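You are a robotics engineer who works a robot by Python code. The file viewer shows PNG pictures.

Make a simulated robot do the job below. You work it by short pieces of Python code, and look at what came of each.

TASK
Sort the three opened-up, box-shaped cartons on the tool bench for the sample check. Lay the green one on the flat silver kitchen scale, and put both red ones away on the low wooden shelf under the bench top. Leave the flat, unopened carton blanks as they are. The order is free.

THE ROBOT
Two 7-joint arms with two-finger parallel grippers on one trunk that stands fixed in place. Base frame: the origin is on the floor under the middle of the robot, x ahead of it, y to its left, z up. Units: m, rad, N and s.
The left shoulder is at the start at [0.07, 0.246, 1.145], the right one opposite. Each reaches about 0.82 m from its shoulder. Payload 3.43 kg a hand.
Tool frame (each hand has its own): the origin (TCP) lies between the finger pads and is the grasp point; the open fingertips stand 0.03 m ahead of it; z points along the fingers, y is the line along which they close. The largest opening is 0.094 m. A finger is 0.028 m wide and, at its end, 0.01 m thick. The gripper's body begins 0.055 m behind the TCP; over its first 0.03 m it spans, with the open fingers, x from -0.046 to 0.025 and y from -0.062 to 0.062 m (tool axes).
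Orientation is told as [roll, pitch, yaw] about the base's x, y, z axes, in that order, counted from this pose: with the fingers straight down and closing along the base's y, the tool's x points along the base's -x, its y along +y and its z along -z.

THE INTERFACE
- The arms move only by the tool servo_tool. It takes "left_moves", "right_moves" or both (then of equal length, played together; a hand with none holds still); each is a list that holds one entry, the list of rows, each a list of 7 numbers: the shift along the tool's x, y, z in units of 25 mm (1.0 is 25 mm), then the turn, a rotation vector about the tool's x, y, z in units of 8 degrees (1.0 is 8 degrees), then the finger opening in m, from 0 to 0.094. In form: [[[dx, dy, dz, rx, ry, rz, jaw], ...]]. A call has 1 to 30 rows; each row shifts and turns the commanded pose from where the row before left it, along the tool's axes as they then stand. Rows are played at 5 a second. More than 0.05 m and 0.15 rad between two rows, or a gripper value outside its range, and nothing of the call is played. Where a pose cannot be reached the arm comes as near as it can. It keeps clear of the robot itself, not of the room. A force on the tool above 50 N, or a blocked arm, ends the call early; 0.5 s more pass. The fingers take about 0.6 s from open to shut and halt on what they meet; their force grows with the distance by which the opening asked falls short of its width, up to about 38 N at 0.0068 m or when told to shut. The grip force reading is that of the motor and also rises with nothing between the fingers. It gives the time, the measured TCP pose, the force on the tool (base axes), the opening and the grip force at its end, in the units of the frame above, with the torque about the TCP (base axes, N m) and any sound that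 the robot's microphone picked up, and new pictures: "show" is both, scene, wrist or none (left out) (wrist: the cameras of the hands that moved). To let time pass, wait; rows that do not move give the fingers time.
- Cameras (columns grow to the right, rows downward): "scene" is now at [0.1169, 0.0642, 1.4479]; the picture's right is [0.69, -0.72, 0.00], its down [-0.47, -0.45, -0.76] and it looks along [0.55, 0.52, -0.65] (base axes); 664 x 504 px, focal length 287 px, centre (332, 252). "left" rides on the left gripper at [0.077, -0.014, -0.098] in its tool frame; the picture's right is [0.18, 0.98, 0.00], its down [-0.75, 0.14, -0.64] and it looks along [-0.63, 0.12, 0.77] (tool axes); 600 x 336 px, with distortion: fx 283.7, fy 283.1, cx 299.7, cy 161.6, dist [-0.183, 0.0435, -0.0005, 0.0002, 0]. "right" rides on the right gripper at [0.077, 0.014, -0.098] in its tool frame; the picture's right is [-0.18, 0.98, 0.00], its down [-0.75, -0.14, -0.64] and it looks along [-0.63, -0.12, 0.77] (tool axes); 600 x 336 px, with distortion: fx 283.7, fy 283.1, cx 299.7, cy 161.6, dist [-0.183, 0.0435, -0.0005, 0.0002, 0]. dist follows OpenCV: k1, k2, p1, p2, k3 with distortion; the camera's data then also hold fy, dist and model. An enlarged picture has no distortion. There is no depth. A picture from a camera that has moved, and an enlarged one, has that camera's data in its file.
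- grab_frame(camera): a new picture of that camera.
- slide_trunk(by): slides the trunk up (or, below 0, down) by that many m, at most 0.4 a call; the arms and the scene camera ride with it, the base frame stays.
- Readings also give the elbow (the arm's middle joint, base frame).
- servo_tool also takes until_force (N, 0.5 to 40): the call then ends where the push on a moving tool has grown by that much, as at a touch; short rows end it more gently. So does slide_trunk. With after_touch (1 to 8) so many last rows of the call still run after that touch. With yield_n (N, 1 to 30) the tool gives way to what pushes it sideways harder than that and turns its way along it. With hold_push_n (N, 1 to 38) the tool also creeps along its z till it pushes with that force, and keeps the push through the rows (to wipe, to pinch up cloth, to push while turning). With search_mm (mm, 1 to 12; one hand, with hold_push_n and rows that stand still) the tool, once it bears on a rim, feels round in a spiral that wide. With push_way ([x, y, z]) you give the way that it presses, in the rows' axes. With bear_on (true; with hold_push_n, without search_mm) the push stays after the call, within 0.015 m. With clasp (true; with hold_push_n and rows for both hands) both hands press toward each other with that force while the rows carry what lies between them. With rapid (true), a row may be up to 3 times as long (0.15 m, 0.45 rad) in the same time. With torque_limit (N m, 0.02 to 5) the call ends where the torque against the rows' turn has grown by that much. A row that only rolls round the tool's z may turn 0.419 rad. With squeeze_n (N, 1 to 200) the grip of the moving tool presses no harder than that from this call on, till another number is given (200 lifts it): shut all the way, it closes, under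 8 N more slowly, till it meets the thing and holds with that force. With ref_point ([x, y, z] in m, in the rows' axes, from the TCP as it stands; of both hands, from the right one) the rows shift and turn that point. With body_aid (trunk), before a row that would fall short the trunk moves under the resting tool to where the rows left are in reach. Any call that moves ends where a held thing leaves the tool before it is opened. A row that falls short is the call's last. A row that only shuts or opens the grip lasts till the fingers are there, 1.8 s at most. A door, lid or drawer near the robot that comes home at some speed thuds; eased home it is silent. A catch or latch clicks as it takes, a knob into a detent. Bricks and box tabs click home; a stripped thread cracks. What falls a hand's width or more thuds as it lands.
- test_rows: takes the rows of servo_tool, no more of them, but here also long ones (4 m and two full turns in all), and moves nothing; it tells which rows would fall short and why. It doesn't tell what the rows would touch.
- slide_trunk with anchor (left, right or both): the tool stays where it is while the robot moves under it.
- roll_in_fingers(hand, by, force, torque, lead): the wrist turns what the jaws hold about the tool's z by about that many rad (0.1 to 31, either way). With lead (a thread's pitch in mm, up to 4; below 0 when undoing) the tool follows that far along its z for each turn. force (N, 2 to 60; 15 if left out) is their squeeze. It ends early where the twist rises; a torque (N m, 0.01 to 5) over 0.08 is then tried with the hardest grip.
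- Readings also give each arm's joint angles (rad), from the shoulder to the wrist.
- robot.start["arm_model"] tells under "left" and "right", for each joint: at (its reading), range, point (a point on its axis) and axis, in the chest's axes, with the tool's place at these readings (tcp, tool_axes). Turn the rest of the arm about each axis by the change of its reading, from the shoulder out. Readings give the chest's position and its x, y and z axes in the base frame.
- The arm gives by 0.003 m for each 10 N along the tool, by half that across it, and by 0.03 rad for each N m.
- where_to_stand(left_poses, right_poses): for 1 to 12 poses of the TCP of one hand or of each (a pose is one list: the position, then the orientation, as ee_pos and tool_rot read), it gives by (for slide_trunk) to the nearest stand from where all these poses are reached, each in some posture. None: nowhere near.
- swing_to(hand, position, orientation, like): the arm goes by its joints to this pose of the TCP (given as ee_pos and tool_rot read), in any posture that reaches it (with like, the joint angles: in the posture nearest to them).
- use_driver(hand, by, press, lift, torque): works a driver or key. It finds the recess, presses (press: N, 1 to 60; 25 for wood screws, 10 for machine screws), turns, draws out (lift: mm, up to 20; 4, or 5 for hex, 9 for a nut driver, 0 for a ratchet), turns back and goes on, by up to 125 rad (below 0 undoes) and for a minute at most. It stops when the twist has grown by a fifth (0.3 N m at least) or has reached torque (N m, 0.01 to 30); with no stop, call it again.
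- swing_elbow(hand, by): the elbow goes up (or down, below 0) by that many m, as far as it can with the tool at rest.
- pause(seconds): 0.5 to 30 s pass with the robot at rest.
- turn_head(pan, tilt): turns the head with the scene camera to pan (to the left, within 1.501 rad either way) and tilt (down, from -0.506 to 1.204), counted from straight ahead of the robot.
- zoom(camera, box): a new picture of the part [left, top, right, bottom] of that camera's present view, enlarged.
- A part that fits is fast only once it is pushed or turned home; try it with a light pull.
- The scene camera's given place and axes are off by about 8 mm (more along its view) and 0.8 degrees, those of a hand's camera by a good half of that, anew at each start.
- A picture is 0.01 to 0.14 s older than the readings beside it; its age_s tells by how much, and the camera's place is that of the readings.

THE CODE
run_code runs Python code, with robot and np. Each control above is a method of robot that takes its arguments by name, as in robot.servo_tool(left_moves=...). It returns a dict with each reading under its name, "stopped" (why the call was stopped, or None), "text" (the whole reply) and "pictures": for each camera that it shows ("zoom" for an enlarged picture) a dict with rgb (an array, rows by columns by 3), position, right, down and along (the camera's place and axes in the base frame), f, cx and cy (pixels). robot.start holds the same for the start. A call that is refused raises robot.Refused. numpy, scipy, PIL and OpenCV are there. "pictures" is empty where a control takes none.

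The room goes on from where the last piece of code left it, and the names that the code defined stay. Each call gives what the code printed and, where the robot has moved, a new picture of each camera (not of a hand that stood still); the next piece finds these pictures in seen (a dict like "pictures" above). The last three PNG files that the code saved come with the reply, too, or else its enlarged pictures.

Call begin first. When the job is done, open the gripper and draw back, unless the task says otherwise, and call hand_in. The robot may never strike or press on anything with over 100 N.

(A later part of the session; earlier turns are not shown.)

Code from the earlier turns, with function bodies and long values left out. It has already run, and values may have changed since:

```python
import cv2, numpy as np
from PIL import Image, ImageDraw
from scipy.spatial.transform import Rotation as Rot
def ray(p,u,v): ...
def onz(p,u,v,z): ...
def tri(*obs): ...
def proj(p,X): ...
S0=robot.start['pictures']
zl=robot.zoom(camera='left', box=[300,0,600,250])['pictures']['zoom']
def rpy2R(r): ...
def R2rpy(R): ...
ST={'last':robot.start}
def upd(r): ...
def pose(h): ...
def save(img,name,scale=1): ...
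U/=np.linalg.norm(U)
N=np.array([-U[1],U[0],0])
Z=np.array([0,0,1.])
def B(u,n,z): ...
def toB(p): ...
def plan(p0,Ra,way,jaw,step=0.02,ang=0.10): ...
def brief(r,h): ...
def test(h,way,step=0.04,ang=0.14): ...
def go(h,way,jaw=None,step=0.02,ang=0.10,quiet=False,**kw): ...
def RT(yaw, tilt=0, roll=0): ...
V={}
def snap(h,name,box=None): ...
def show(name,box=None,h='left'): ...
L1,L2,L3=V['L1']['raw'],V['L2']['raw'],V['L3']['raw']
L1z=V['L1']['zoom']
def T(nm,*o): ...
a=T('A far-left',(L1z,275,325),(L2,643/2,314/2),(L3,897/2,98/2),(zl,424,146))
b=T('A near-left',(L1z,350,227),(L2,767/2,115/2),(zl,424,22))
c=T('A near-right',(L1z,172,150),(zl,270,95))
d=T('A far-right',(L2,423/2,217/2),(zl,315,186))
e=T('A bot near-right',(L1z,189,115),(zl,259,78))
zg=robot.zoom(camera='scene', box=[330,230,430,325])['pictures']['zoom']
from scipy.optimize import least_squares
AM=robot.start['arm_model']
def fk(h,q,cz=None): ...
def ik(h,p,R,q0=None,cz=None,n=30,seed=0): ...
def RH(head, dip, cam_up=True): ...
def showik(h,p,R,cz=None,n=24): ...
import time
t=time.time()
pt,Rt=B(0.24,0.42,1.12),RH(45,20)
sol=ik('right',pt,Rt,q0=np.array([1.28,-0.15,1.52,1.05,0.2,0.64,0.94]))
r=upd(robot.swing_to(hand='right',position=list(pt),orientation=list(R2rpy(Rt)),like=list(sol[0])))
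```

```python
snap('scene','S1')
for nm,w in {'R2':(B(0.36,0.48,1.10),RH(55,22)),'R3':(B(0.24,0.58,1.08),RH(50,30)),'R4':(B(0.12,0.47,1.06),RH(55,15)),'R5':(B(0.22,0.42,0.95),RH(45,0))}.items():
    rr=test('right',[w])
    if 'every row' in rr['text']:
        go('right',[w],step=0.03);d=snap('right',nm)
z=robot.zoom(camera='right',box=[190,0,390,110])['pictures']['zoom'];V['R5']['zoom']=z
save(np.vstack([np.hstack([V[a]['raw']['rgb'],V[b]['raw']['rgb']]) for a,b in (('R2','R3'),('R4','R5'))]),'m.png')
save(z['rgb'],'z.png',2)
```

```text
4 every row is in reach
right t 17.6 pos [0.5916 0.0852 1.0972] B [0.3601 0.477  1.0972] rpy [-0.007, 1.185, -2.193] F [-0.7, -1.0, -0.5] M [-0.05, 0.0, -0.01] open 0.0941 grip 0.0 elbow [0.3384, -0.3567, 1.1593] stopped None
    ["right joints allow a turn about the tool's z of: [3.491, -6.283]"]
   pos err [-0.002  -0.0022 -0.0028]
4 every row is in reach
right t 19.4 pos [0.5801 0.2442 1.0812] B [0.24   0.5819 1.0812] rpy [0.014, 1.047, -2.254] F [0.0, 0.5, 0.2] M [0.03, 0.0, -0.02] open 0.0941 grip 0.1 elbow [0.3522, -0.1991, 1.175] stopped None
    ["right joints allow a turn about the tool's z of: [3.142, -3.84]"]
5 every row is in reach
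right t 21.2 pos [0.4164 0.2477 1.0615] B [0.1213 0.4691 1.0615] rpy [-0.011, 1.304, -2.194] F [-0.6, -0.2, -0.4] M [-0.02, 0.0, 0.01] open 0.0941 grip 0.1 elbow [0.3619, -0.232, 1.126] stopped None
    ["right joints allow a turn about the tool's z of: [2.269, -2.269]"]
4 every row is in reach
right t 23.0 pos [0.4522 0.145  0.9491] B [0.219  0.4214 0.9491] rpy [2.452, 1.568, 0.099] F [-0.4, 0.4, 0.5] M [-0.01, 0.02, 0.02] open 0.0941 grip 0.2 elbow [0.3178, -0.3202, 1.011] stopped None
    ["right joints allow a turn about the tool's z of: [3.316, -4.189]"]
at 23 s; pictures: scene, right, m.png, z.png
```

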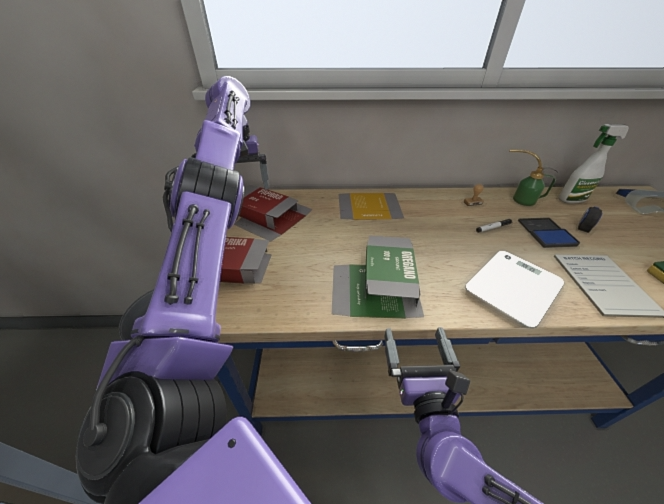

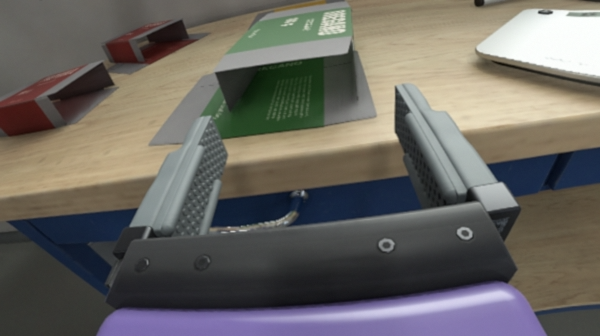

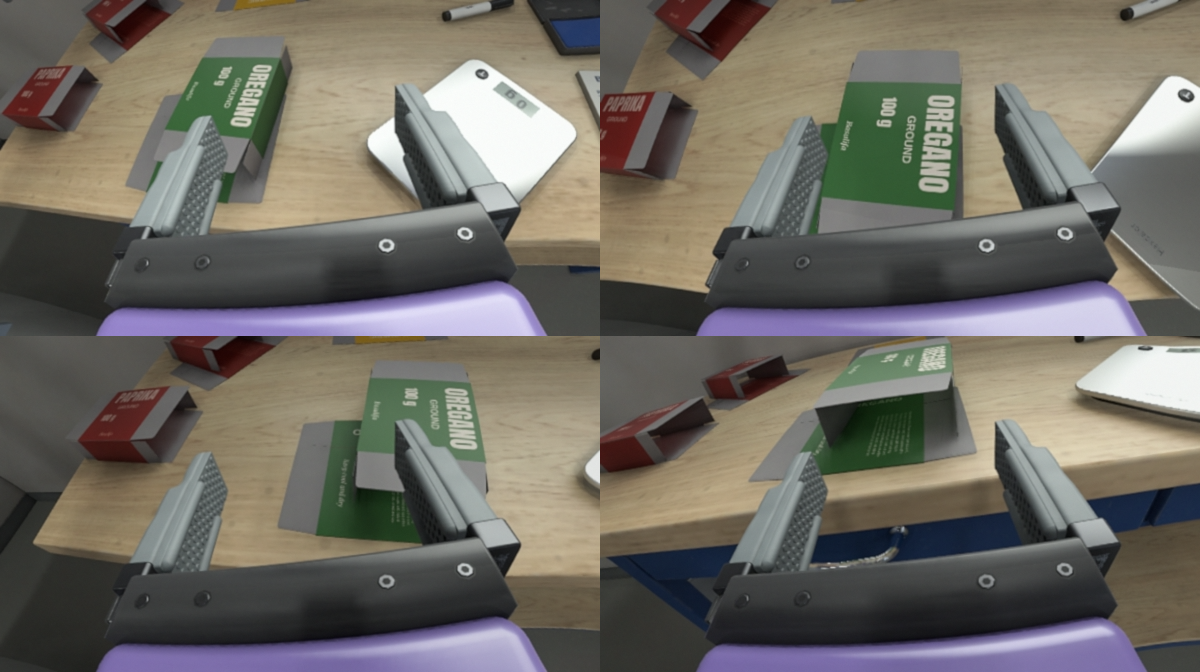

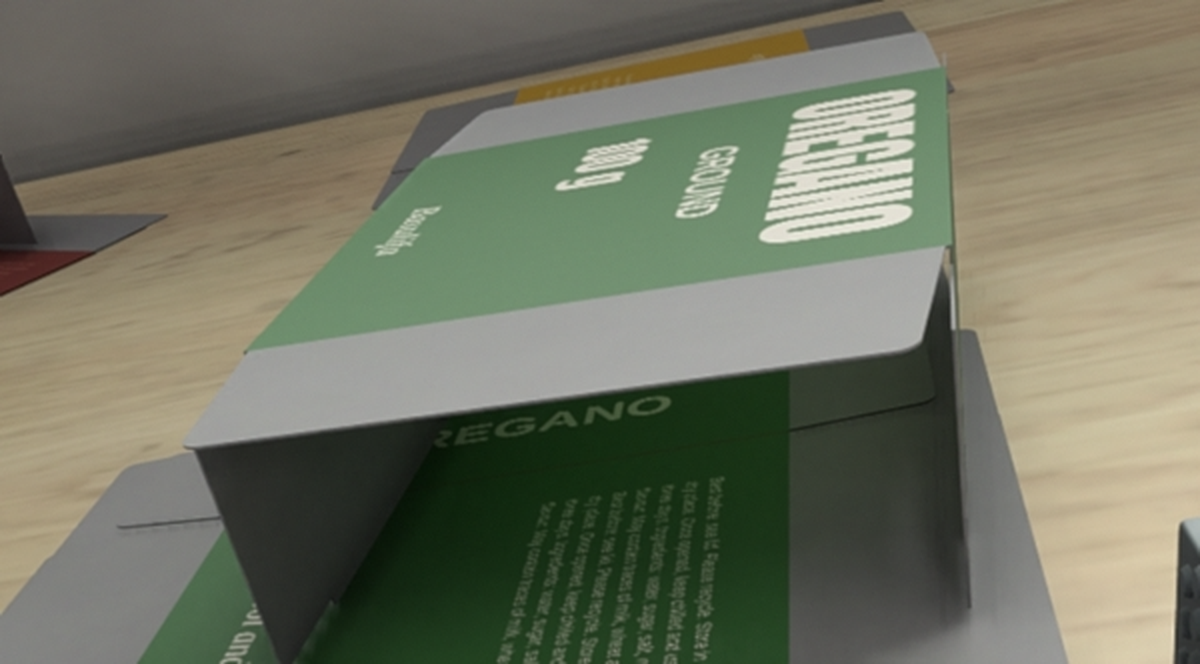

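```python
MASK={}
m=np.full((336,600),255,np.uint8)
cv2.fillPoly(m,[np.array([(195,108),(218,108),(236,155),(225,225),(410,200),(388,130),(388,78),(420,76),(455,108),(490,175),(525,185),(530,336),(90,336),(100,265),(115,222),(160,148)])],0);MASK['right']=m
m=np.full((336,600),255,np.uint8)
cv2.fillPoly(m,[np.array([(185,80),(216,80),(218,135),(192,218),(395,245),(375,160),(392,118),(420,118),(452,158),(485,236),(505,242),(525,336),(55,336),(58,255),(85,190),(155,110)])],0);MASK['left']=m
def ortho(p,z,mask=None,box=(-0.4,0.75,0.45,1.15),res=0.001):
    us=np.arange(box[0],box[1],res);ns=np.arange(box[3],box[2],-res)
    uu,nn=np.meshgrid(us,ns);X=uu.reshape(-1,1)*U+nn.reshape(-1,1)*N+z*Z
    uv=proj(p,X);rel=X-p['position'];dep=rel@p['along'];ok=dep/np.linalg.norm(rel,axis=1)>0.5
    uv[~ok]=-100
    mx=uv[:,0].reshape(uu.shape).astype(np.float32);my=uv[:,1].reshape(uu.shape).astype(np.float32)
    im=cv2.remap(p['rgb'],mx,my,cv2.INTER_CUBIC)
    mk=cv2.remap(mask if mask is not None else np.full(p['rgb'].shape[:2],255,np.uint8),mx,my,cv2.INTER_NEAREST)
    return im,mk,mx,my
def matches(names,h,z=0.915):
    sift=cv2.SIFT_create(contrastThreshold=0.01);F={}
    for nm in names:
        p=V[nm]['raw'];im,mk,mx,my=ortho(p,z,MASK.get(V[nm]['hand']))
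        g=cv2.cvtColor(im,cv2.COLOR_RGB2GRAY);mk=cv2.erode(mk,np.ones((15,15),np.uint8))
        k,d=sift.detectAndCompute(g,mk);pt=np.array([a.pt for a in k],np.float32)
        uv=np.stack([cv2.remap(mm,pt[:,0][None],pt[:,1][None],cv2.INTER_LINEAR)[0] for mm in (mx,my)],1)
        F[nm]=(pt,d,uv)
    out=[]
    for i,a in enumerate(names):
        for b in names[i+1:]:
            ms=cv2.BFMatcher().knnMatch(F[a][1],F[b][1],k=2);c=0
            for m1,m2 in ms:
                if m1.distance<0.75*m2.distance and np.linalg.norm(F[a][0][m1.queryIdx]-F[b][0][m1.trainIdx])<60:
                    ua,ub=F[a][2][m1.queryIdx],F[b][2][m1.trainIdx]
                    x,e=tri((V[a]['raw'],*ua),(V[b]['raw'],*ub))
                    if e[0]<0.008 and 0.85<x[2]<1.0: out.append((a,ua,b,ub));c+=1
            print(a,b,c,end='; ')
    return out
V['R0']={'raw':S0['right'],'hand':'right'};V['L0']={'raw':S0['left'],'hand':'left'}
MR=matches(['R0','R1','R2','R3','R4','R5'],'right')
CAL={'left':np.zeros(6),'right':np.zeros(6),'scene':np.zeros(6)}
def cal(p,c):
    if isinstance(c,str): c=CAL[c]
    A=np.stack([p['right'],p['down'],p['along']],1);q=dict(p)
    q['position']=np.array(p['position'])+A@c[:3];A2=A@Rot.from_rotvec(c[3:]).as_matrix()
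    q['right'],q['down'],q['along']=A2.T;return q
def camray(p,uv):
    o,d=ray(p,*uv);A=np.stack([p['right'],p['down'],p['along']],1);return np.array(p['position']),A,np.linalg.solve(A,d)
def ba(M,hands):
    D=[(camray(V[a]['raw'],ua),hands.index(V[a]['hand']),camray(V[b]['raw'],ub),hands.index(V[b]['hand'])) for a,ua,b,ub in M]
    oa=np.array([d[0][0] for d in D]);Aa=np.array([d[0][1] for d in D]);da=np.array([d[0][2] for d in D]);ia=np.array([d[1] for d in D])
    ob=np.array([d[2][0] for d in D]);Ab=np.array([d[2][1] for d in D]);db=np.array([d[2][2] for d in D]);ib=np.array([d[3] for d in D])
    def geo(x):
        c=x.reshape(-1,6);Rm=Rot.from_rotvec(c[:,3:]).as_matrix()
        o1=oa+np.einsum('nij,nj->ni',Aa,c[ia,:3]);d1=np.einsum('nij,njk,nk->ni',Aa,Rm[ia],da)
        o2=ob+np.einsum('nij,nj->ni',Ab,c[ib,:3]);d2=np.einsum('nij,njk,nk->ni',Ab,Rm[ib],db)
        n=np.cross(d1,d2);nn=np.linalg.norm(n,axis=1);e=((o2-o1)*n).sum(1)/nn
        t=(np.cross(o2-o1,d2)*n).sum(1)/nn**2
        return e,o1+d1*t[:,None],t
    sg=np.concatenate([[.005]*3+[.008]*3 if h!='scene' else [.008]*3+[.014]*3 for h in hands])
    def f(x):
        e,X,t=geo(x);return np.r_[e/np.abs(t)*283/0.7,x/sg]
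    r=least_squares(f,np.zeros(6*len(hands)),loss='soft_l1',x_scale=sg)
    e,X,t=geo(r.x);print('\nmed before',np.median(np.abs(geo(r.x*0)[0])),'after',np.median(np.abs(e)))
    return r.x.reshape(-1,6),X,e
c,X,e=ba(MR,['right']);print(c)
print(np.histogram(X[:,2],bins=np.arange(0.87,0.97,0.004)))
```

```text
R0 R1 47; R0 R2 41; R0 R3 13; R0 R4 72; R0 R5 8; R1 R2 185; R1 R3 104; R1 R4 164; R1 R5 33; R2 R3 124; R2 R4 133; R2 R5 48; R3 R4 94; R3 R5 13; R4 R5 31; 
med before 0.001161031158973677 after 0.000505335769528071
[[-0.0008 -0.0024  0.0032 -0.0048  0.0001 -0.0056]]
(array([  1,   3,   3,  12,  27, 115, 336, 141,  20,   9,   9,  26,   5,
         6,   5,   4,   9,  21,  51, 275,  23,   5,   1,   0]), array([0.87 , 0.874, 0.878, 0.882, 0.886, 0.89 , 0.894, 0.898, 0.902,
       0.906, 0.91 , 0.914, 0.918, 0.922, 0.926, 0.93 , 0.934, 0.938,
       0.942, 0.946, 0.95 , 0.954, 0.958, 0.962, 0.966]))
at 23 s; pictures: none, as the robot has not moved
```

```python
CAL['right']=c[0]
def omap(p,z,box,res=0.0005,mask=None,grid=0.02):
    im,mk,_,_=ortho(p,z,mask,box,res);im=im.copy();im[mk==0]//=3
    I=Image.fromarray(im).convert('RGBA');O=Image.new('RGBA',I.size,(0,0,0,0));D=ImageDraw.Draw(O)
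    for u in np.arange(np.ceil(box[0]/grid-1e-6)*grid,box[1],grid):
        x=(u-box[0])/res;D.line([(x,0),(x,I.height)],fill=(0,255,255,60));D.text((x+1,0),'%.2f'%u,fill=(255,255,0,255))
    for n in np.arange(np.ceil(box[2]/grid-1e-6)*grid,box[3],grid):
        y=(box[3]-n)/res;D.line([(0,y),(I.width,y)],fill=(0,255,255,60));D.text((0,y+1),'%.2f'%n,fill=(255,255,0,255))
    return np.array(Image.alpha_composite(I,O).convert('RGB'))
def C(nm,k='raw'): return cal(V[nm][k],V[nm]['hand'])
bx=(0.04,0.32,0.48,0.80)
save(np.hstack([omap(C('R1'),0.948,bx),omap(C('R3'),0.948,bx)]),'a.png')
save(np.hstack([omap(C('R1'),0.896,bx),omap(C('R4'),0.896,bx)]),'b.png')
bx=(0.34,0.66,0.46,0.78)
save(np.hstack([omap(C('R1'),0.916,bx),omap(C('R2'),0.916,bx)]),'c.png')
```

```text
at 23 s; pictures: a.png, b.png, c.png
```

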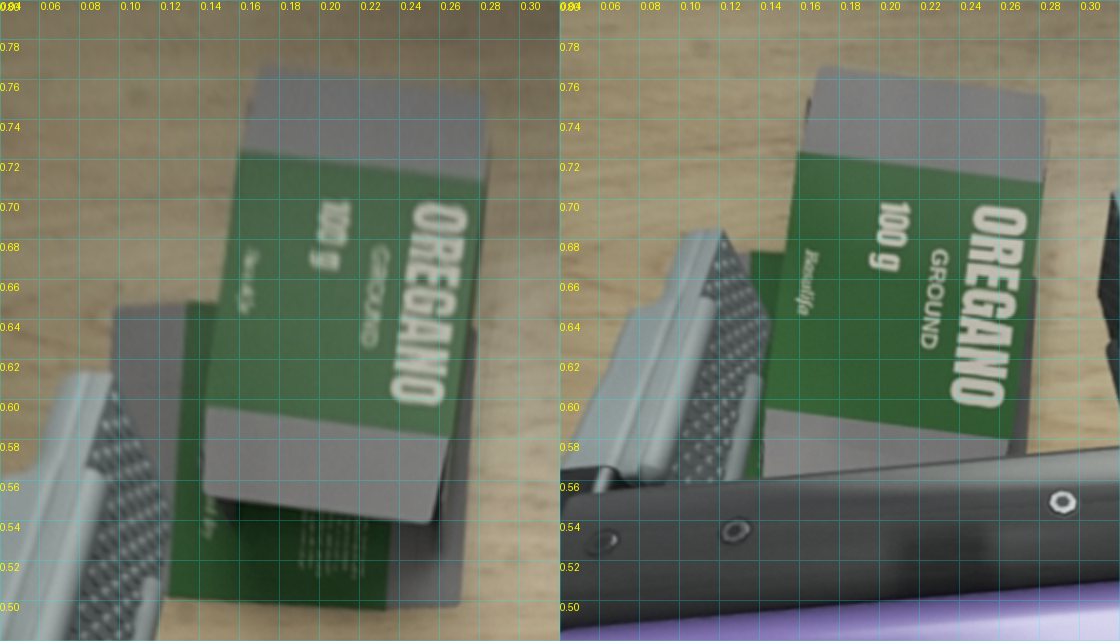

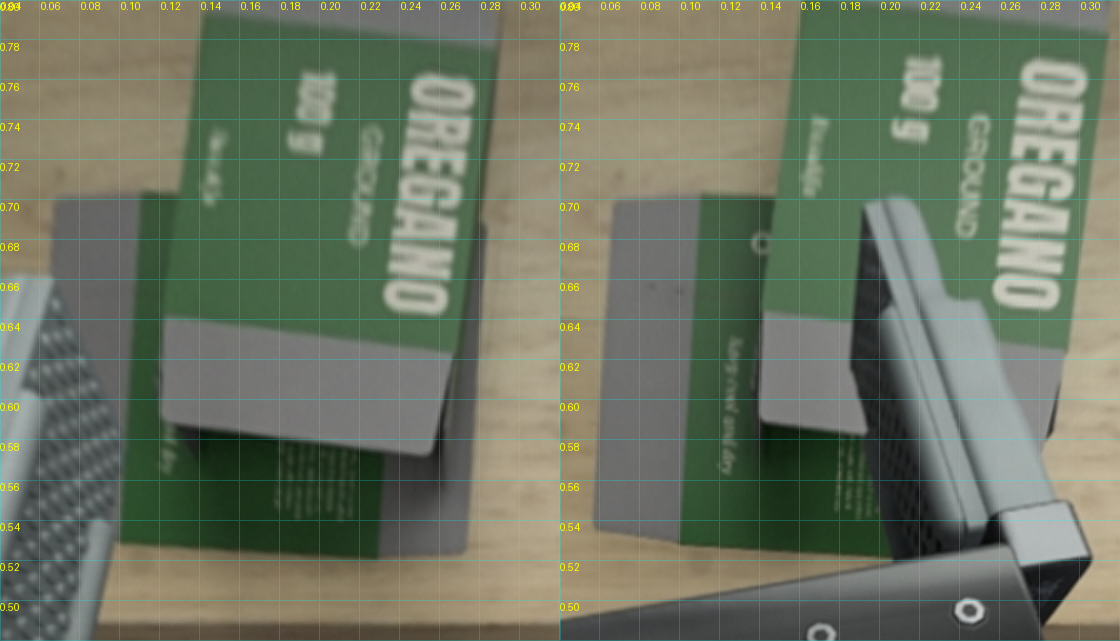

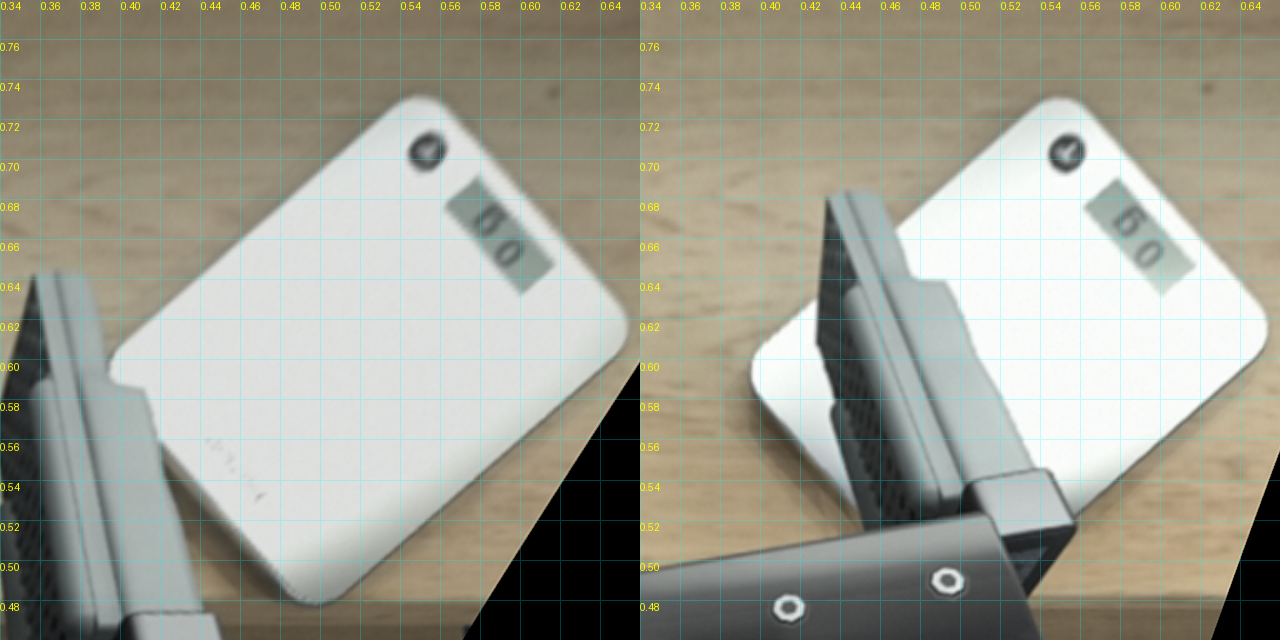

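```python
Rg=RH(37.9,20)
go('right',[(B(0.30,0.44,1.0),Rg),(B(0.345,0.585,0.99),Rg)],jaw=0.012)
go('right',[(B(0.345,0.585,0.94),Rg)],step=0.01)
show('R6',h='right')
```

```text
right t 26.2 pos [0.6562 0.1726 0.9887] B [0.3444 0.5846 0.9887] rpy [-0.007, 1.225, -2.488] F [-0.3, -0.3, 0.8] M [0.01, 0.02, 0.0] open 0.0125 grip 0.0 elbow [0.3586, -0.2288, 1.1036] stopped None
    ["right joints allow a turn about the tool's z of: [2.618, -2.618]"]
right t 27.7 pos [0.6572 0.1715 0.9414] B [0.3459 0.5845 0.9414] rpy [-0.001, 1.216, -2.48] F [0.0, 0.0, -0.3] M [-0.02, 0.01, 0.01] open 0.0125 grip 0.0 elbow [0.3509, -0.2228, 1.0761] stopped None
    ["right joints allow a turn about the tool's z of: [2.443, -2.618]"]
at 28 s; pictures: scene, right, R6.png
```

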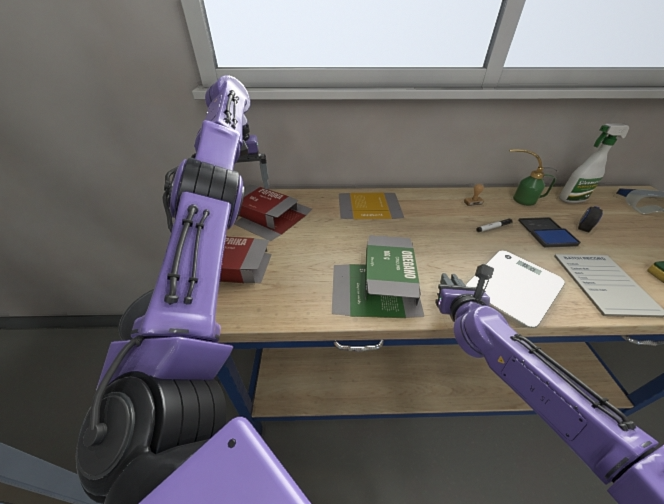

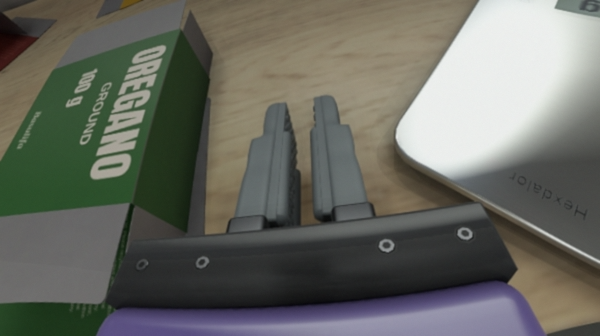

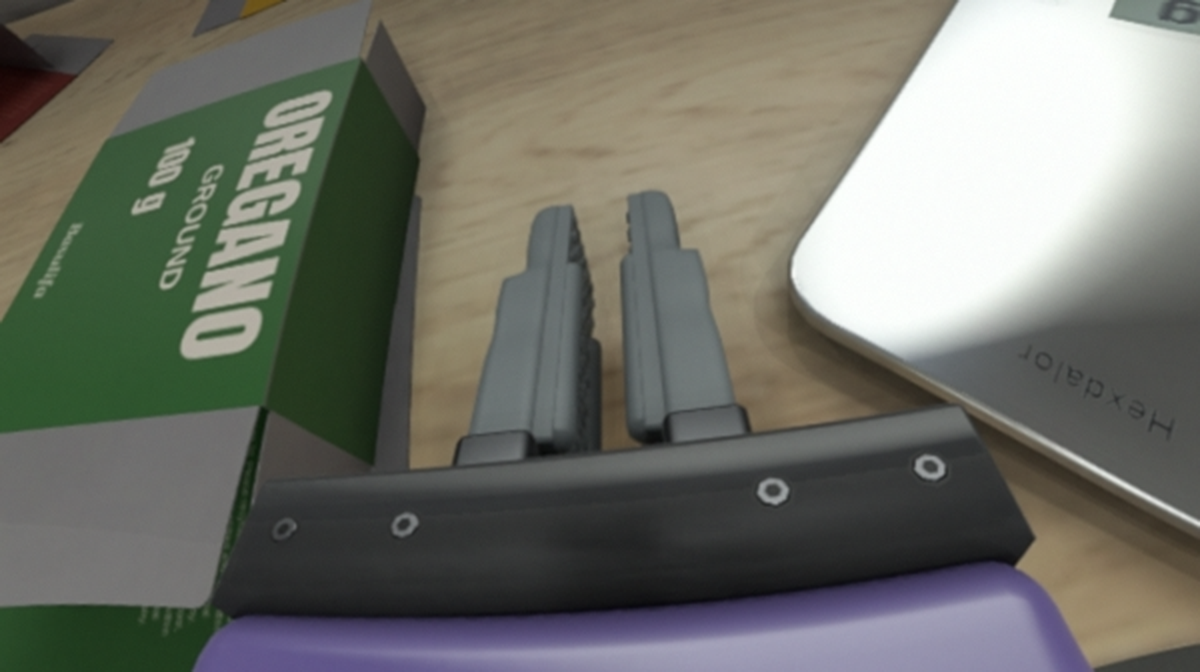

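```python
r=go('right',[(B(0.345,0.585,0.910),Rg)],step=0.002,until_force=2.5)
r=upd(robot.pause(seconds=0.6));brief(r,'right')
show('R7',h='right')
z=robot.zoom(camera='scene',box=[400,240,520,340])
```

```text
right t 30.5 pos [0.656  0.1732 0.9232] B [0.3439 0.5849 0.9232] rpy [-0.006, 1.224, -2.486] F [0.5, 0.0, 0.4] M [-0.04, -0.01, -0.03] open 0.0125 grip 0.0 elbow [0.3463, -0.2173, 1.0593] stopped stopped in row 12 (right hand): the force on the tool changed by as much as was asked; the commanded pose now lies on the row's line, as far along as the tool got
    ["right joints allow a turn about the tool's z of: [2.269, -2.618]", "stopped in row 12 (right hand): the force on the tool changed by as much as was asked; the commanded pose now lies on the row's line, as far along as the tool got"]
   pos err [-0.0009  0.0007  0.0132]
right t 31.1 pos [0.656  0.1732 0.9233] B [0.3439 0.5849 0.9233] rpy [-0.006, 1.224, -2.488] F [-0.2, -0.1, 0.0] M [-0.01, -0.03, -0.04] open 0.0125 grip 0.6 elbow [0.3463, -0.2173, 1.0593] stopped None
at 31 s; pictures: scene, right, R7.png
```

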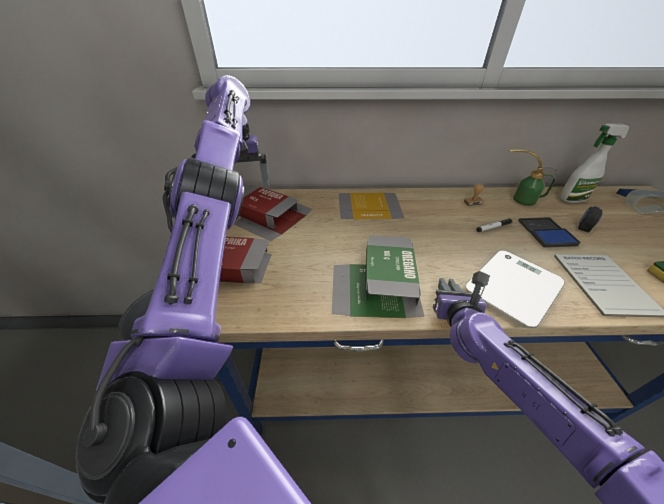

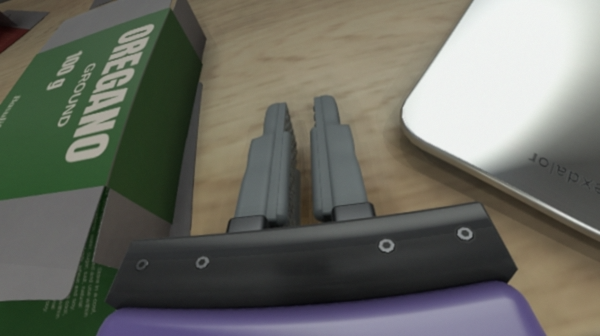

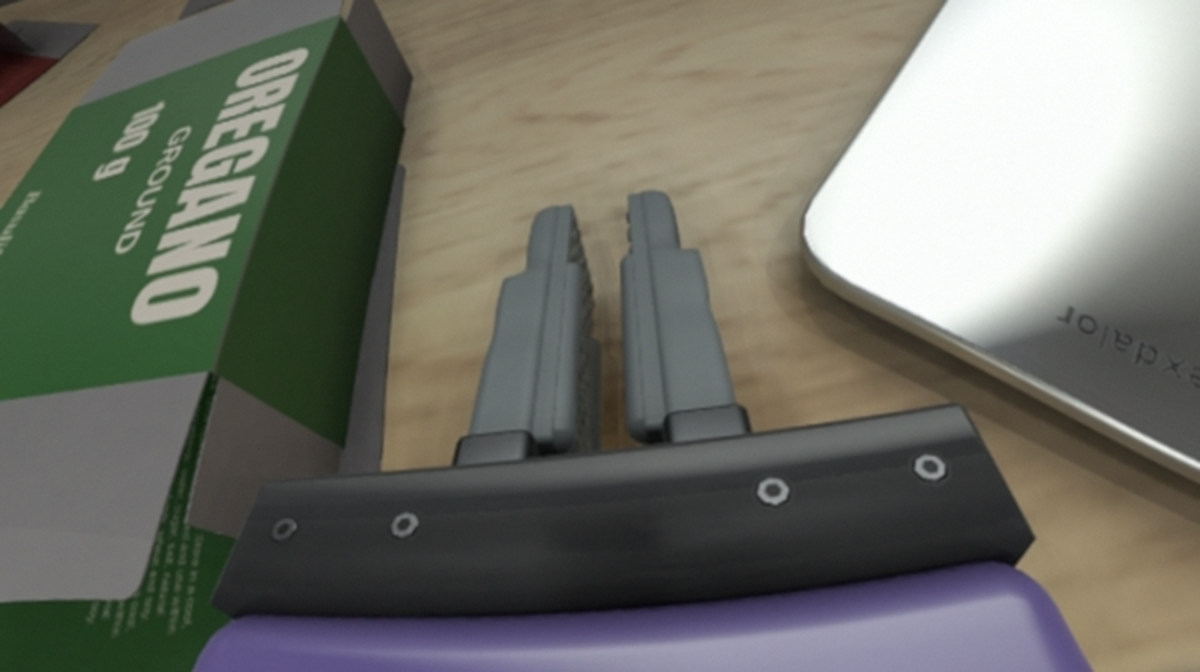

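```python
R6,R7,R1,R3,R2=[C(k) for k in ('R6','R7','R1','R3','R2')]
for nm,a,b,z in (('near top',(265,406),(215,373),0.949),('far top',(360,60),(340,17),0.949),('near bot',(374,464),(343,446),0.898),('far bot',(418,157),(404,128),0.897)):
    print(nm,toB(onz(R6,(a[0]-.5)/2,(a[1]-.5)/2,z)),toB(onz(R7,(b[0]-.5)/2,(b[1]-.5)/2,z)))
T('near top',(R6,265/2,406/2),(R7,215/2,373/2),(R1,673/2,227/2))
T('far top',(R6,360/2,60/2),(R7,340/2,17/2),(R1,674/2,94/2))
gE=B(0.264,0.581,0);gA=np.array([np.cos(np.radians(37.9)),np.sin(np.radians(37.9)),0])
go('right',[(B(0.345,0.585,0.945),Rg),(B(0.335,0.50,0.96),Rg)],step=0.012)
go('right',[(gE-0.095*gA+Z*0.95,Rg),(gE-0.09*gA+Z*0.93,Rg)],jaw=0.032,step=0.012)
show('R8',h='right')
```

```text
near top [0.2667 0.5795 0.949 ] [0.2683 0.5793 0.949 ]
far top [0.2826 0.704  0.949 ] [0.284  0.7033 0.949 ]
near bot [0.2655 0.5811 0.898 ] [0.2656 0.5818 0.898 ]
far bot [0.2814 0.709  0.897 ] [0.2827 0.708  0.897 ]
near top [0.2652 0.5812 0.9466] [0.0006 0.0005 0.0005]
far top [0.2828 0.7059 0.948 ] [0.0008 0.0005 0.0007]
right t 33.6 pos [0.5902 0.1193 0.9608] B [0.3351 0.5003 0.9608] rpy [-0.006, 1.224, -2.488] F [0.0, 0.0, 0.3] M [0.01, 0.03, 0.01] open 0.0125 grip 0.0 elbow [0.3485, -0.3045, 1.0825] stopped None
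    ["right joints allow a turn about the tool's z of: [2.967, -2.967]"]
right t 36.1 pos [0.5249 0.171  0.9299] B [0.2523 0.491  0.9299] rpy [0.024, 1.217, -2.453] F [0.3, -0.4, -0.4] M [-0.02, -0.02, 0.03] open 0.0316 grip 0.0 elbow [0.3466, -0.2674, 1.0617] stopped None
    ["right joints allow a turn about the tool's z of: [2.618, -2.443]"]
at 36 s; pictures: scene, right, R8.png
```

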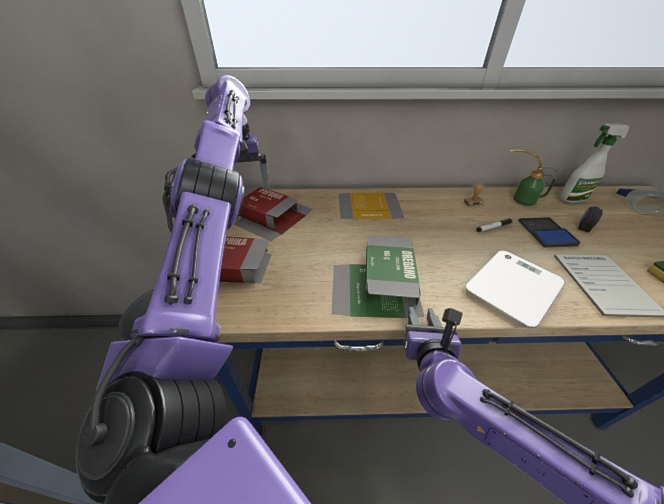

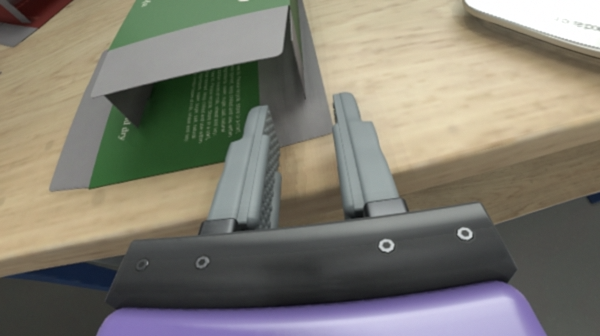

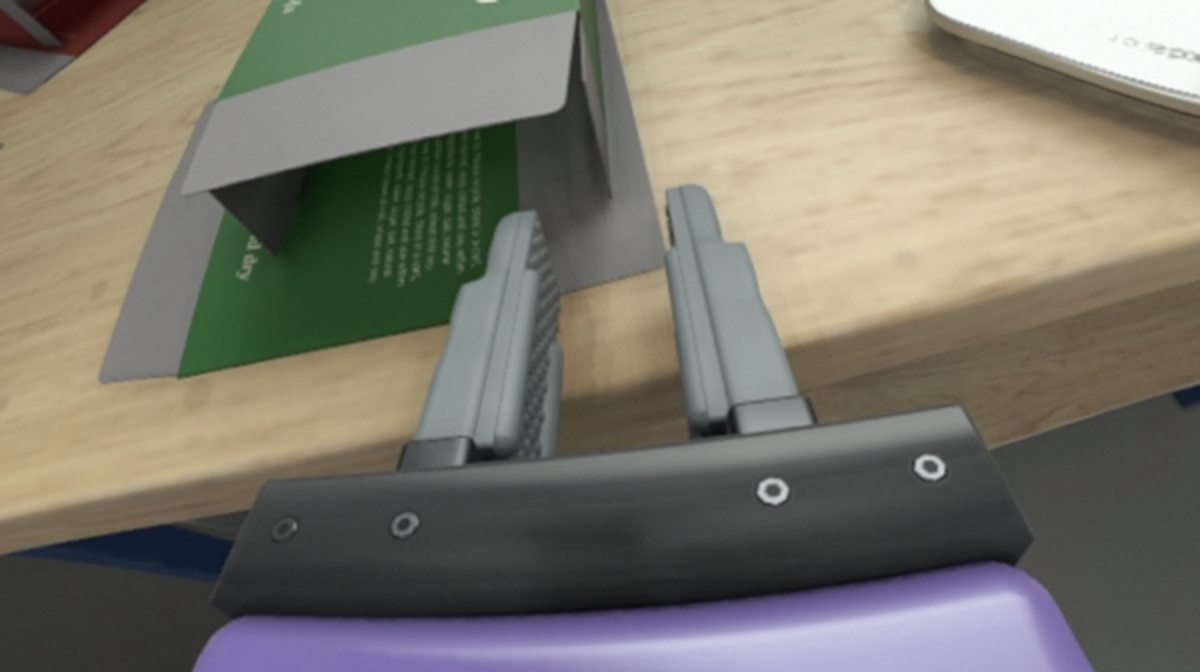

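```python
gE=B(0.2652,0.5812,0)
go('right',[(gE-0.075*gA+Z*0.9255,Rg),(gE-0.04*gA+Z*0.9255,Rg)],step=0.006,until_force=3)
show('R9',h='right')
z=robot.zoom(camera='scene',box=[370,260,460,350])
```

```text
right t 38.6 pos [0.5662 0.201  0.926 ] B [0.2605 0.5414 0.926 ] rpy [-0.003, 1.224, -2.486] F [-0.1, -0.6, 0.3] M [-0.01, -0.04, 0.0] open 0.0316 grip 0.1 elbow [0.3473, -0.2283, 1.0558] stopped None
    ["right joints allow a turn about the tool's z of: [2.269, -2.269]"]
at 39 s; pictures: scene, right, R9.png
```

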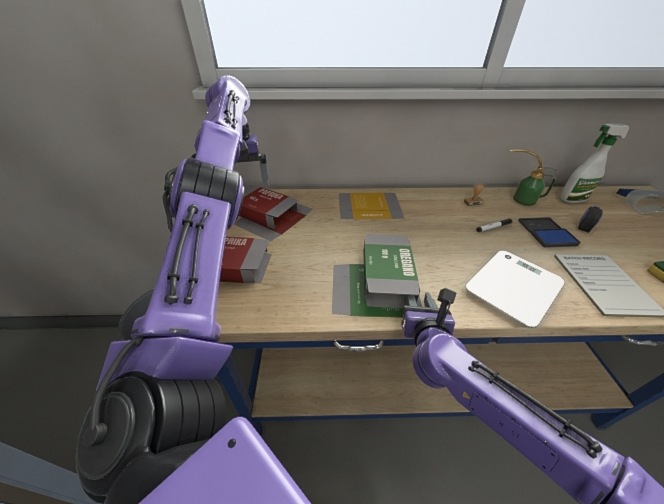

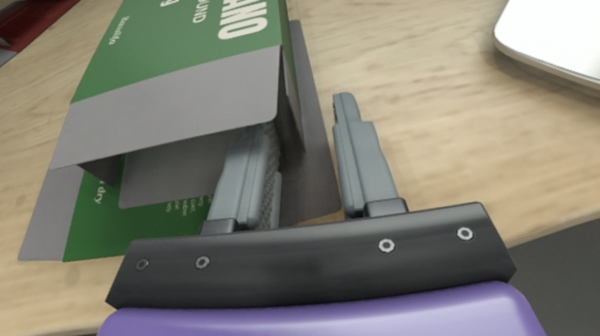

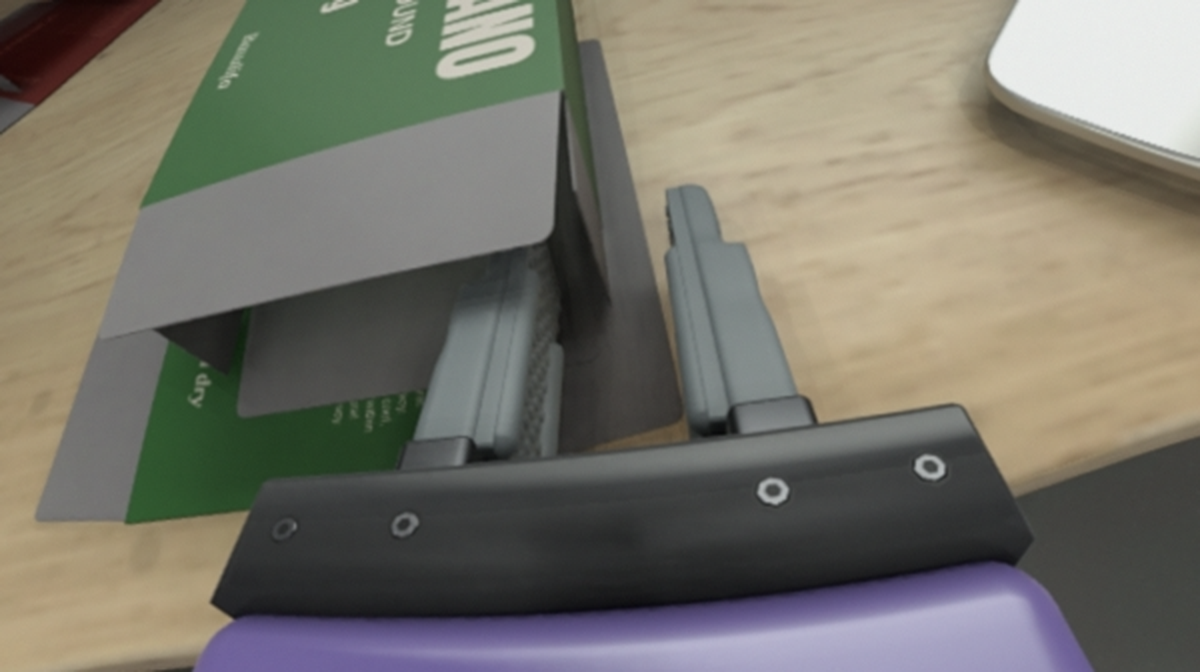

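```python
R9=C('R9');R8=C('R8')
bx=(0.08,0.32,0.50,0.74)
save(np.hstack([omap(R8,0.948,bx,0.0004),omap(R9,0.948,bx,0.0004)]),'a.png')
bx=(0.04,0.32,0.48,0.72)
save(np.hstack([omap(R8,0.898,bx,0.0005),omap(R9,0.898,bx,0.0005)]),'b.png')
zg2=robot.zoom(camera='scene', box=[330,230,430,325])['pictures']['zoom']
save(np.hstack([zg['rgb'],zg2['rgb']]),'c.png')
```

```text
at 39 s; pictures: a.png, b.png, c.png
```

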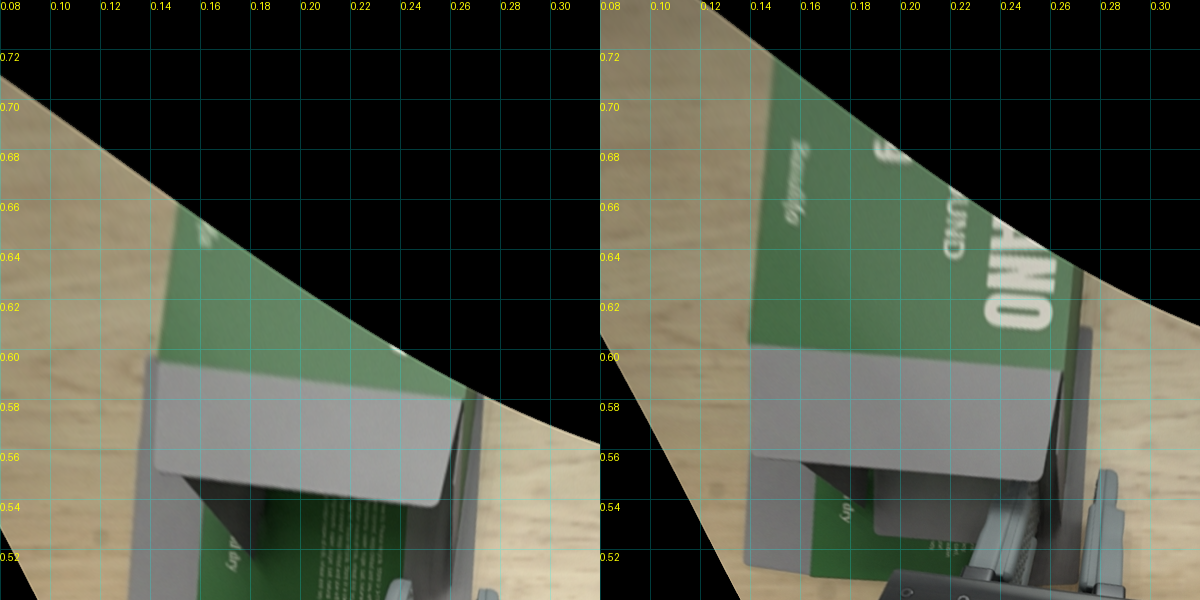

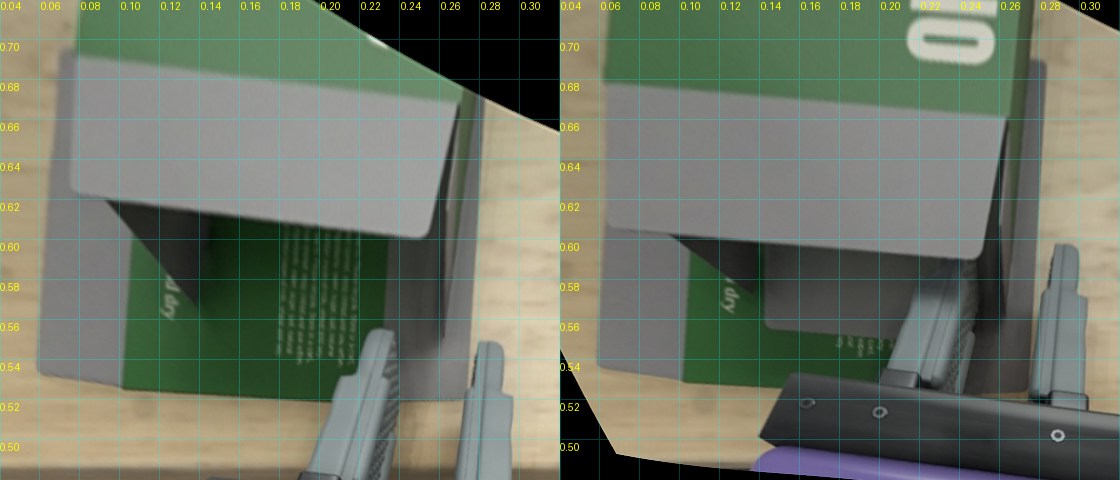

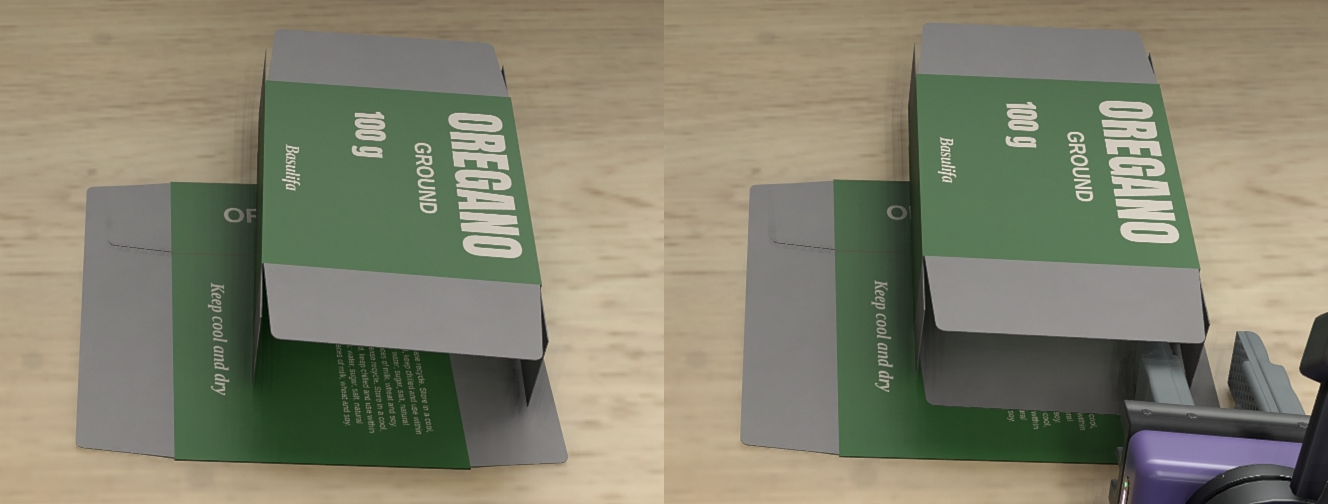

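```python
def toolpt(nm,uv,y):
    p=C(nm);pp,RR=V[nm]['pose'];o,d=ray(p,*uv);o=RR.T@(o-pp);d=RR.T@d
    return o+d*(y-o[1])/d[1]
im=V['R1']['raw']['rgb']
save(np.hstack([cv2.resize(im[100:250,120:250],None,fx=5,fy=5,interpolation=cv2.INTER_CUBIC),cv2.resize(im[70:220,385:515],None,fx=5,fy=5,interpolation=cv2.INTER_CUBIC)]),'a.png')
for uv in [(422,232),(455,310),(403,292),(345,465),(440,362),(417,465)]:
    print(uv,toolpt('R1',(uv[0]/2,uv[1]/2),-0.047))
for uv in [(792,172),(790,262),(812,230),(905,400),(808,315),(845,415)]:
    print(uv,toolpt('R1',(uv[0]/2,uv[1]/2),0.047))
zg3=robot.zoom(camera='right', box=[200,40,380,240])['pictures']['zoom']
save(zg3['rgb'],'b.png',2)
V['S1']['hand']='scene'
MS=matches(['S1','R1','R2','R3','R4'],'right')
c,X,e=ba(MR+[m for m in MS if m[0]=='S1'],['right','scene']);print(c)
print(np.histogram(X[:,2],bins=np.arange(0.89,0.96,0.002))[0])
```

```text
(422, 232) [ 0.0088 -0.047   0.033 ]
(455, 310) [-0.018  -0.047   0.0327]
(403, 292) [ 0.006  -0.047   0.0104]
(345, 465) [ 0.0025 -0.047  -0.0368]
(440, 362) [-0.0184 -0.047   0.0114]
(417, 465) [-0.0212 -0.047  -0.0197]
(792, 172) [0.013  0.047  0.0255]
(790, 262) [-0.0126  0.047   0.0254]
(812, 230) [0.0072 0.047  0.0089]
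(905, 400) [ 0.0083  0.047  -0.0412]
(808, 315) [-0.0161  0.047   0.0079]
(845, 415) [-0.0185  0.047  -0.0214]
S1 R1 80; S1 R2 80; S1 R3 49; S1 R4 84; R1 R2 185; R1 R3 104; R1 R4 164; R2 R3 124; R2 R4 133; R3 R4 94; 
med before 0.001656873557524375 after 0.0004875058270722911
[[-0.0008 -0.0025  0.0032 -0.005   0.0001 -0.0055]
 [ 0.0059 -0.0004 -0.0057 -0.0109  0.0052 -0.0049]]
[ 61 132 241 211 121  20  20   4   4   6   6   6  10  18   4   2   2   4
   4   1   4   2   4   7  14  14  23  48 173 151  17   6   2   3]
at 39 s; pictures: a.png, b.png
```

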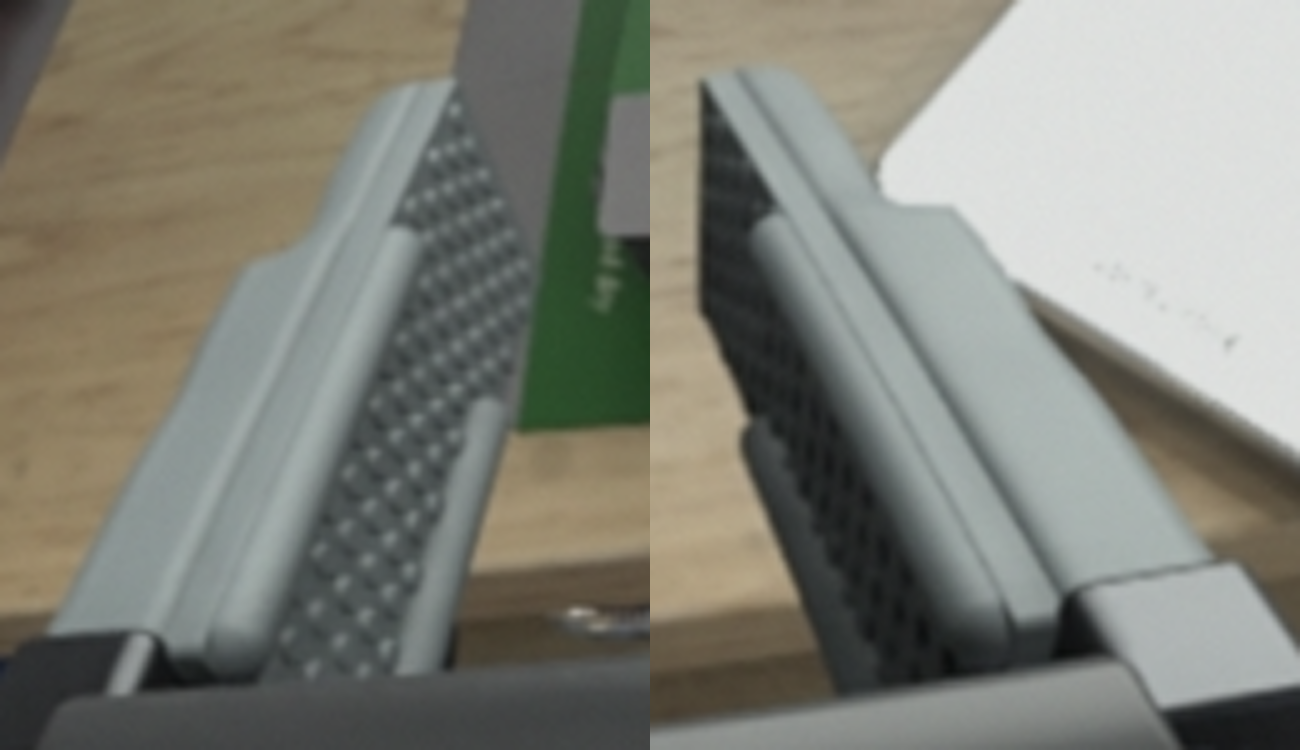

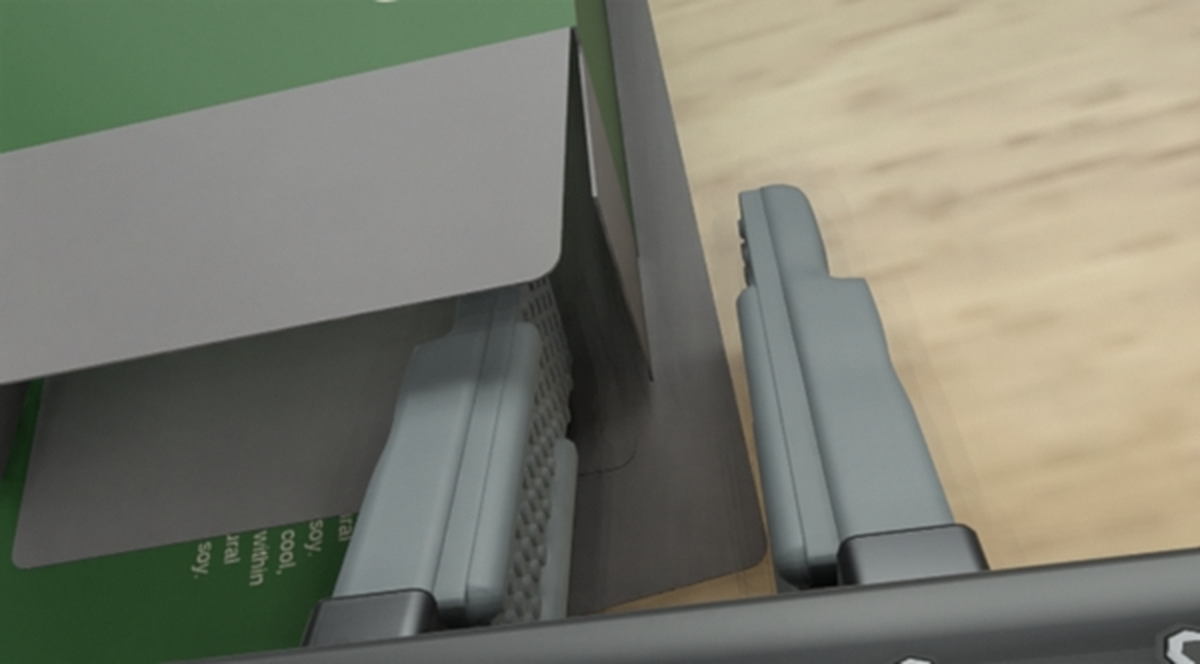

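```python
CAL['right'],CAL['scene']=c
R9=C('R9');R8=C('R8');g1=cal(zg,'scene');g2=cal(zg2,'scene');R3=C('R3')
print('before')
T('NL',(g1,263,263),(R8,217/2,101/2));T('NR',(g1,541,285),(R8,578/2,11/2));T('flapR',(g1,543,360),(R8,564/2,110/2));T('flapL',(g1,271,336),(R8,183/2,193/2))
T('dustR',(g1,528,406),(R8,610/2,197/2));T('dustL',(g1,253,397),(R8,276/2,255/2))
print('after')
T('NL',(g2,260,256),(R9,141/2,208/2));T('NR',(g2,535,269),(R9,562/2,91/2));T('flapR',(g2,541,344),(R9,552/2,241/2));T('flapL',(g2,270,329),(R9,101/2,339/2))
T('botflapL',(g2,261,404),(R9,236/2,417/2))
for uv in [(267,81),(511,97)]: print(toB(onz(g1,*uv,0.948)))
for uv in [(253,73),(496,84)]: print(toB(onz(g2,*uv,0.948)))
r=upd(robot.pause(seconds=1.5));brief(r,'right')
```

```text
before
NL [0.1436 0.5948 0.9477] [0.0006 0.0006]
NR [0.2651 0.5769 0.9493] [0.0001 0.0001]
flapR [0.255  0.5342 0.9499] [0.0003 0.0003]
flapL [0.1421 0.5527 0.947 ] [0.0007 0.0007]
dustR [0.2614 0.5469 0.9026] [0.0005 0.0005]
dustL [0.1398 0.5619 0.8984] [0.0038 0.0038]
after
NL [0.1426 0.5987 0.9487] [0.0014 0.0014]
NR [0.2646 0.5855 0.9509] [0.001 0.001]
flapR [0.2566 0.5443 0.9491] [0.0013 0.0013]
flapL [0.1419 0.5567 0.9471] [0.0012 0.0012]
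botflapL [0.1421 0.5558 0.8964] [0.0013 0.0013]
[0.1603 0.721  0.948 ]
[0.2831 0.7062 0.948 ]
[0.1537 0.7268 0.948 ]
[0.2775 0.7158 0.948 ]
right t 40.1 pos [0.5661 0.2008 0.926 ] B [0.2606 0.5412 0.926 ] rpy [-0.003, 1.224, -2.488] F [0.3, 1.0, 0.3] M [-0.02, -0.02, 0.03] open 0.0316 grip 0.0 elbow [0.3473, -0.2283, 1.0558] stopped None
at 40 s; pictures: scene
```

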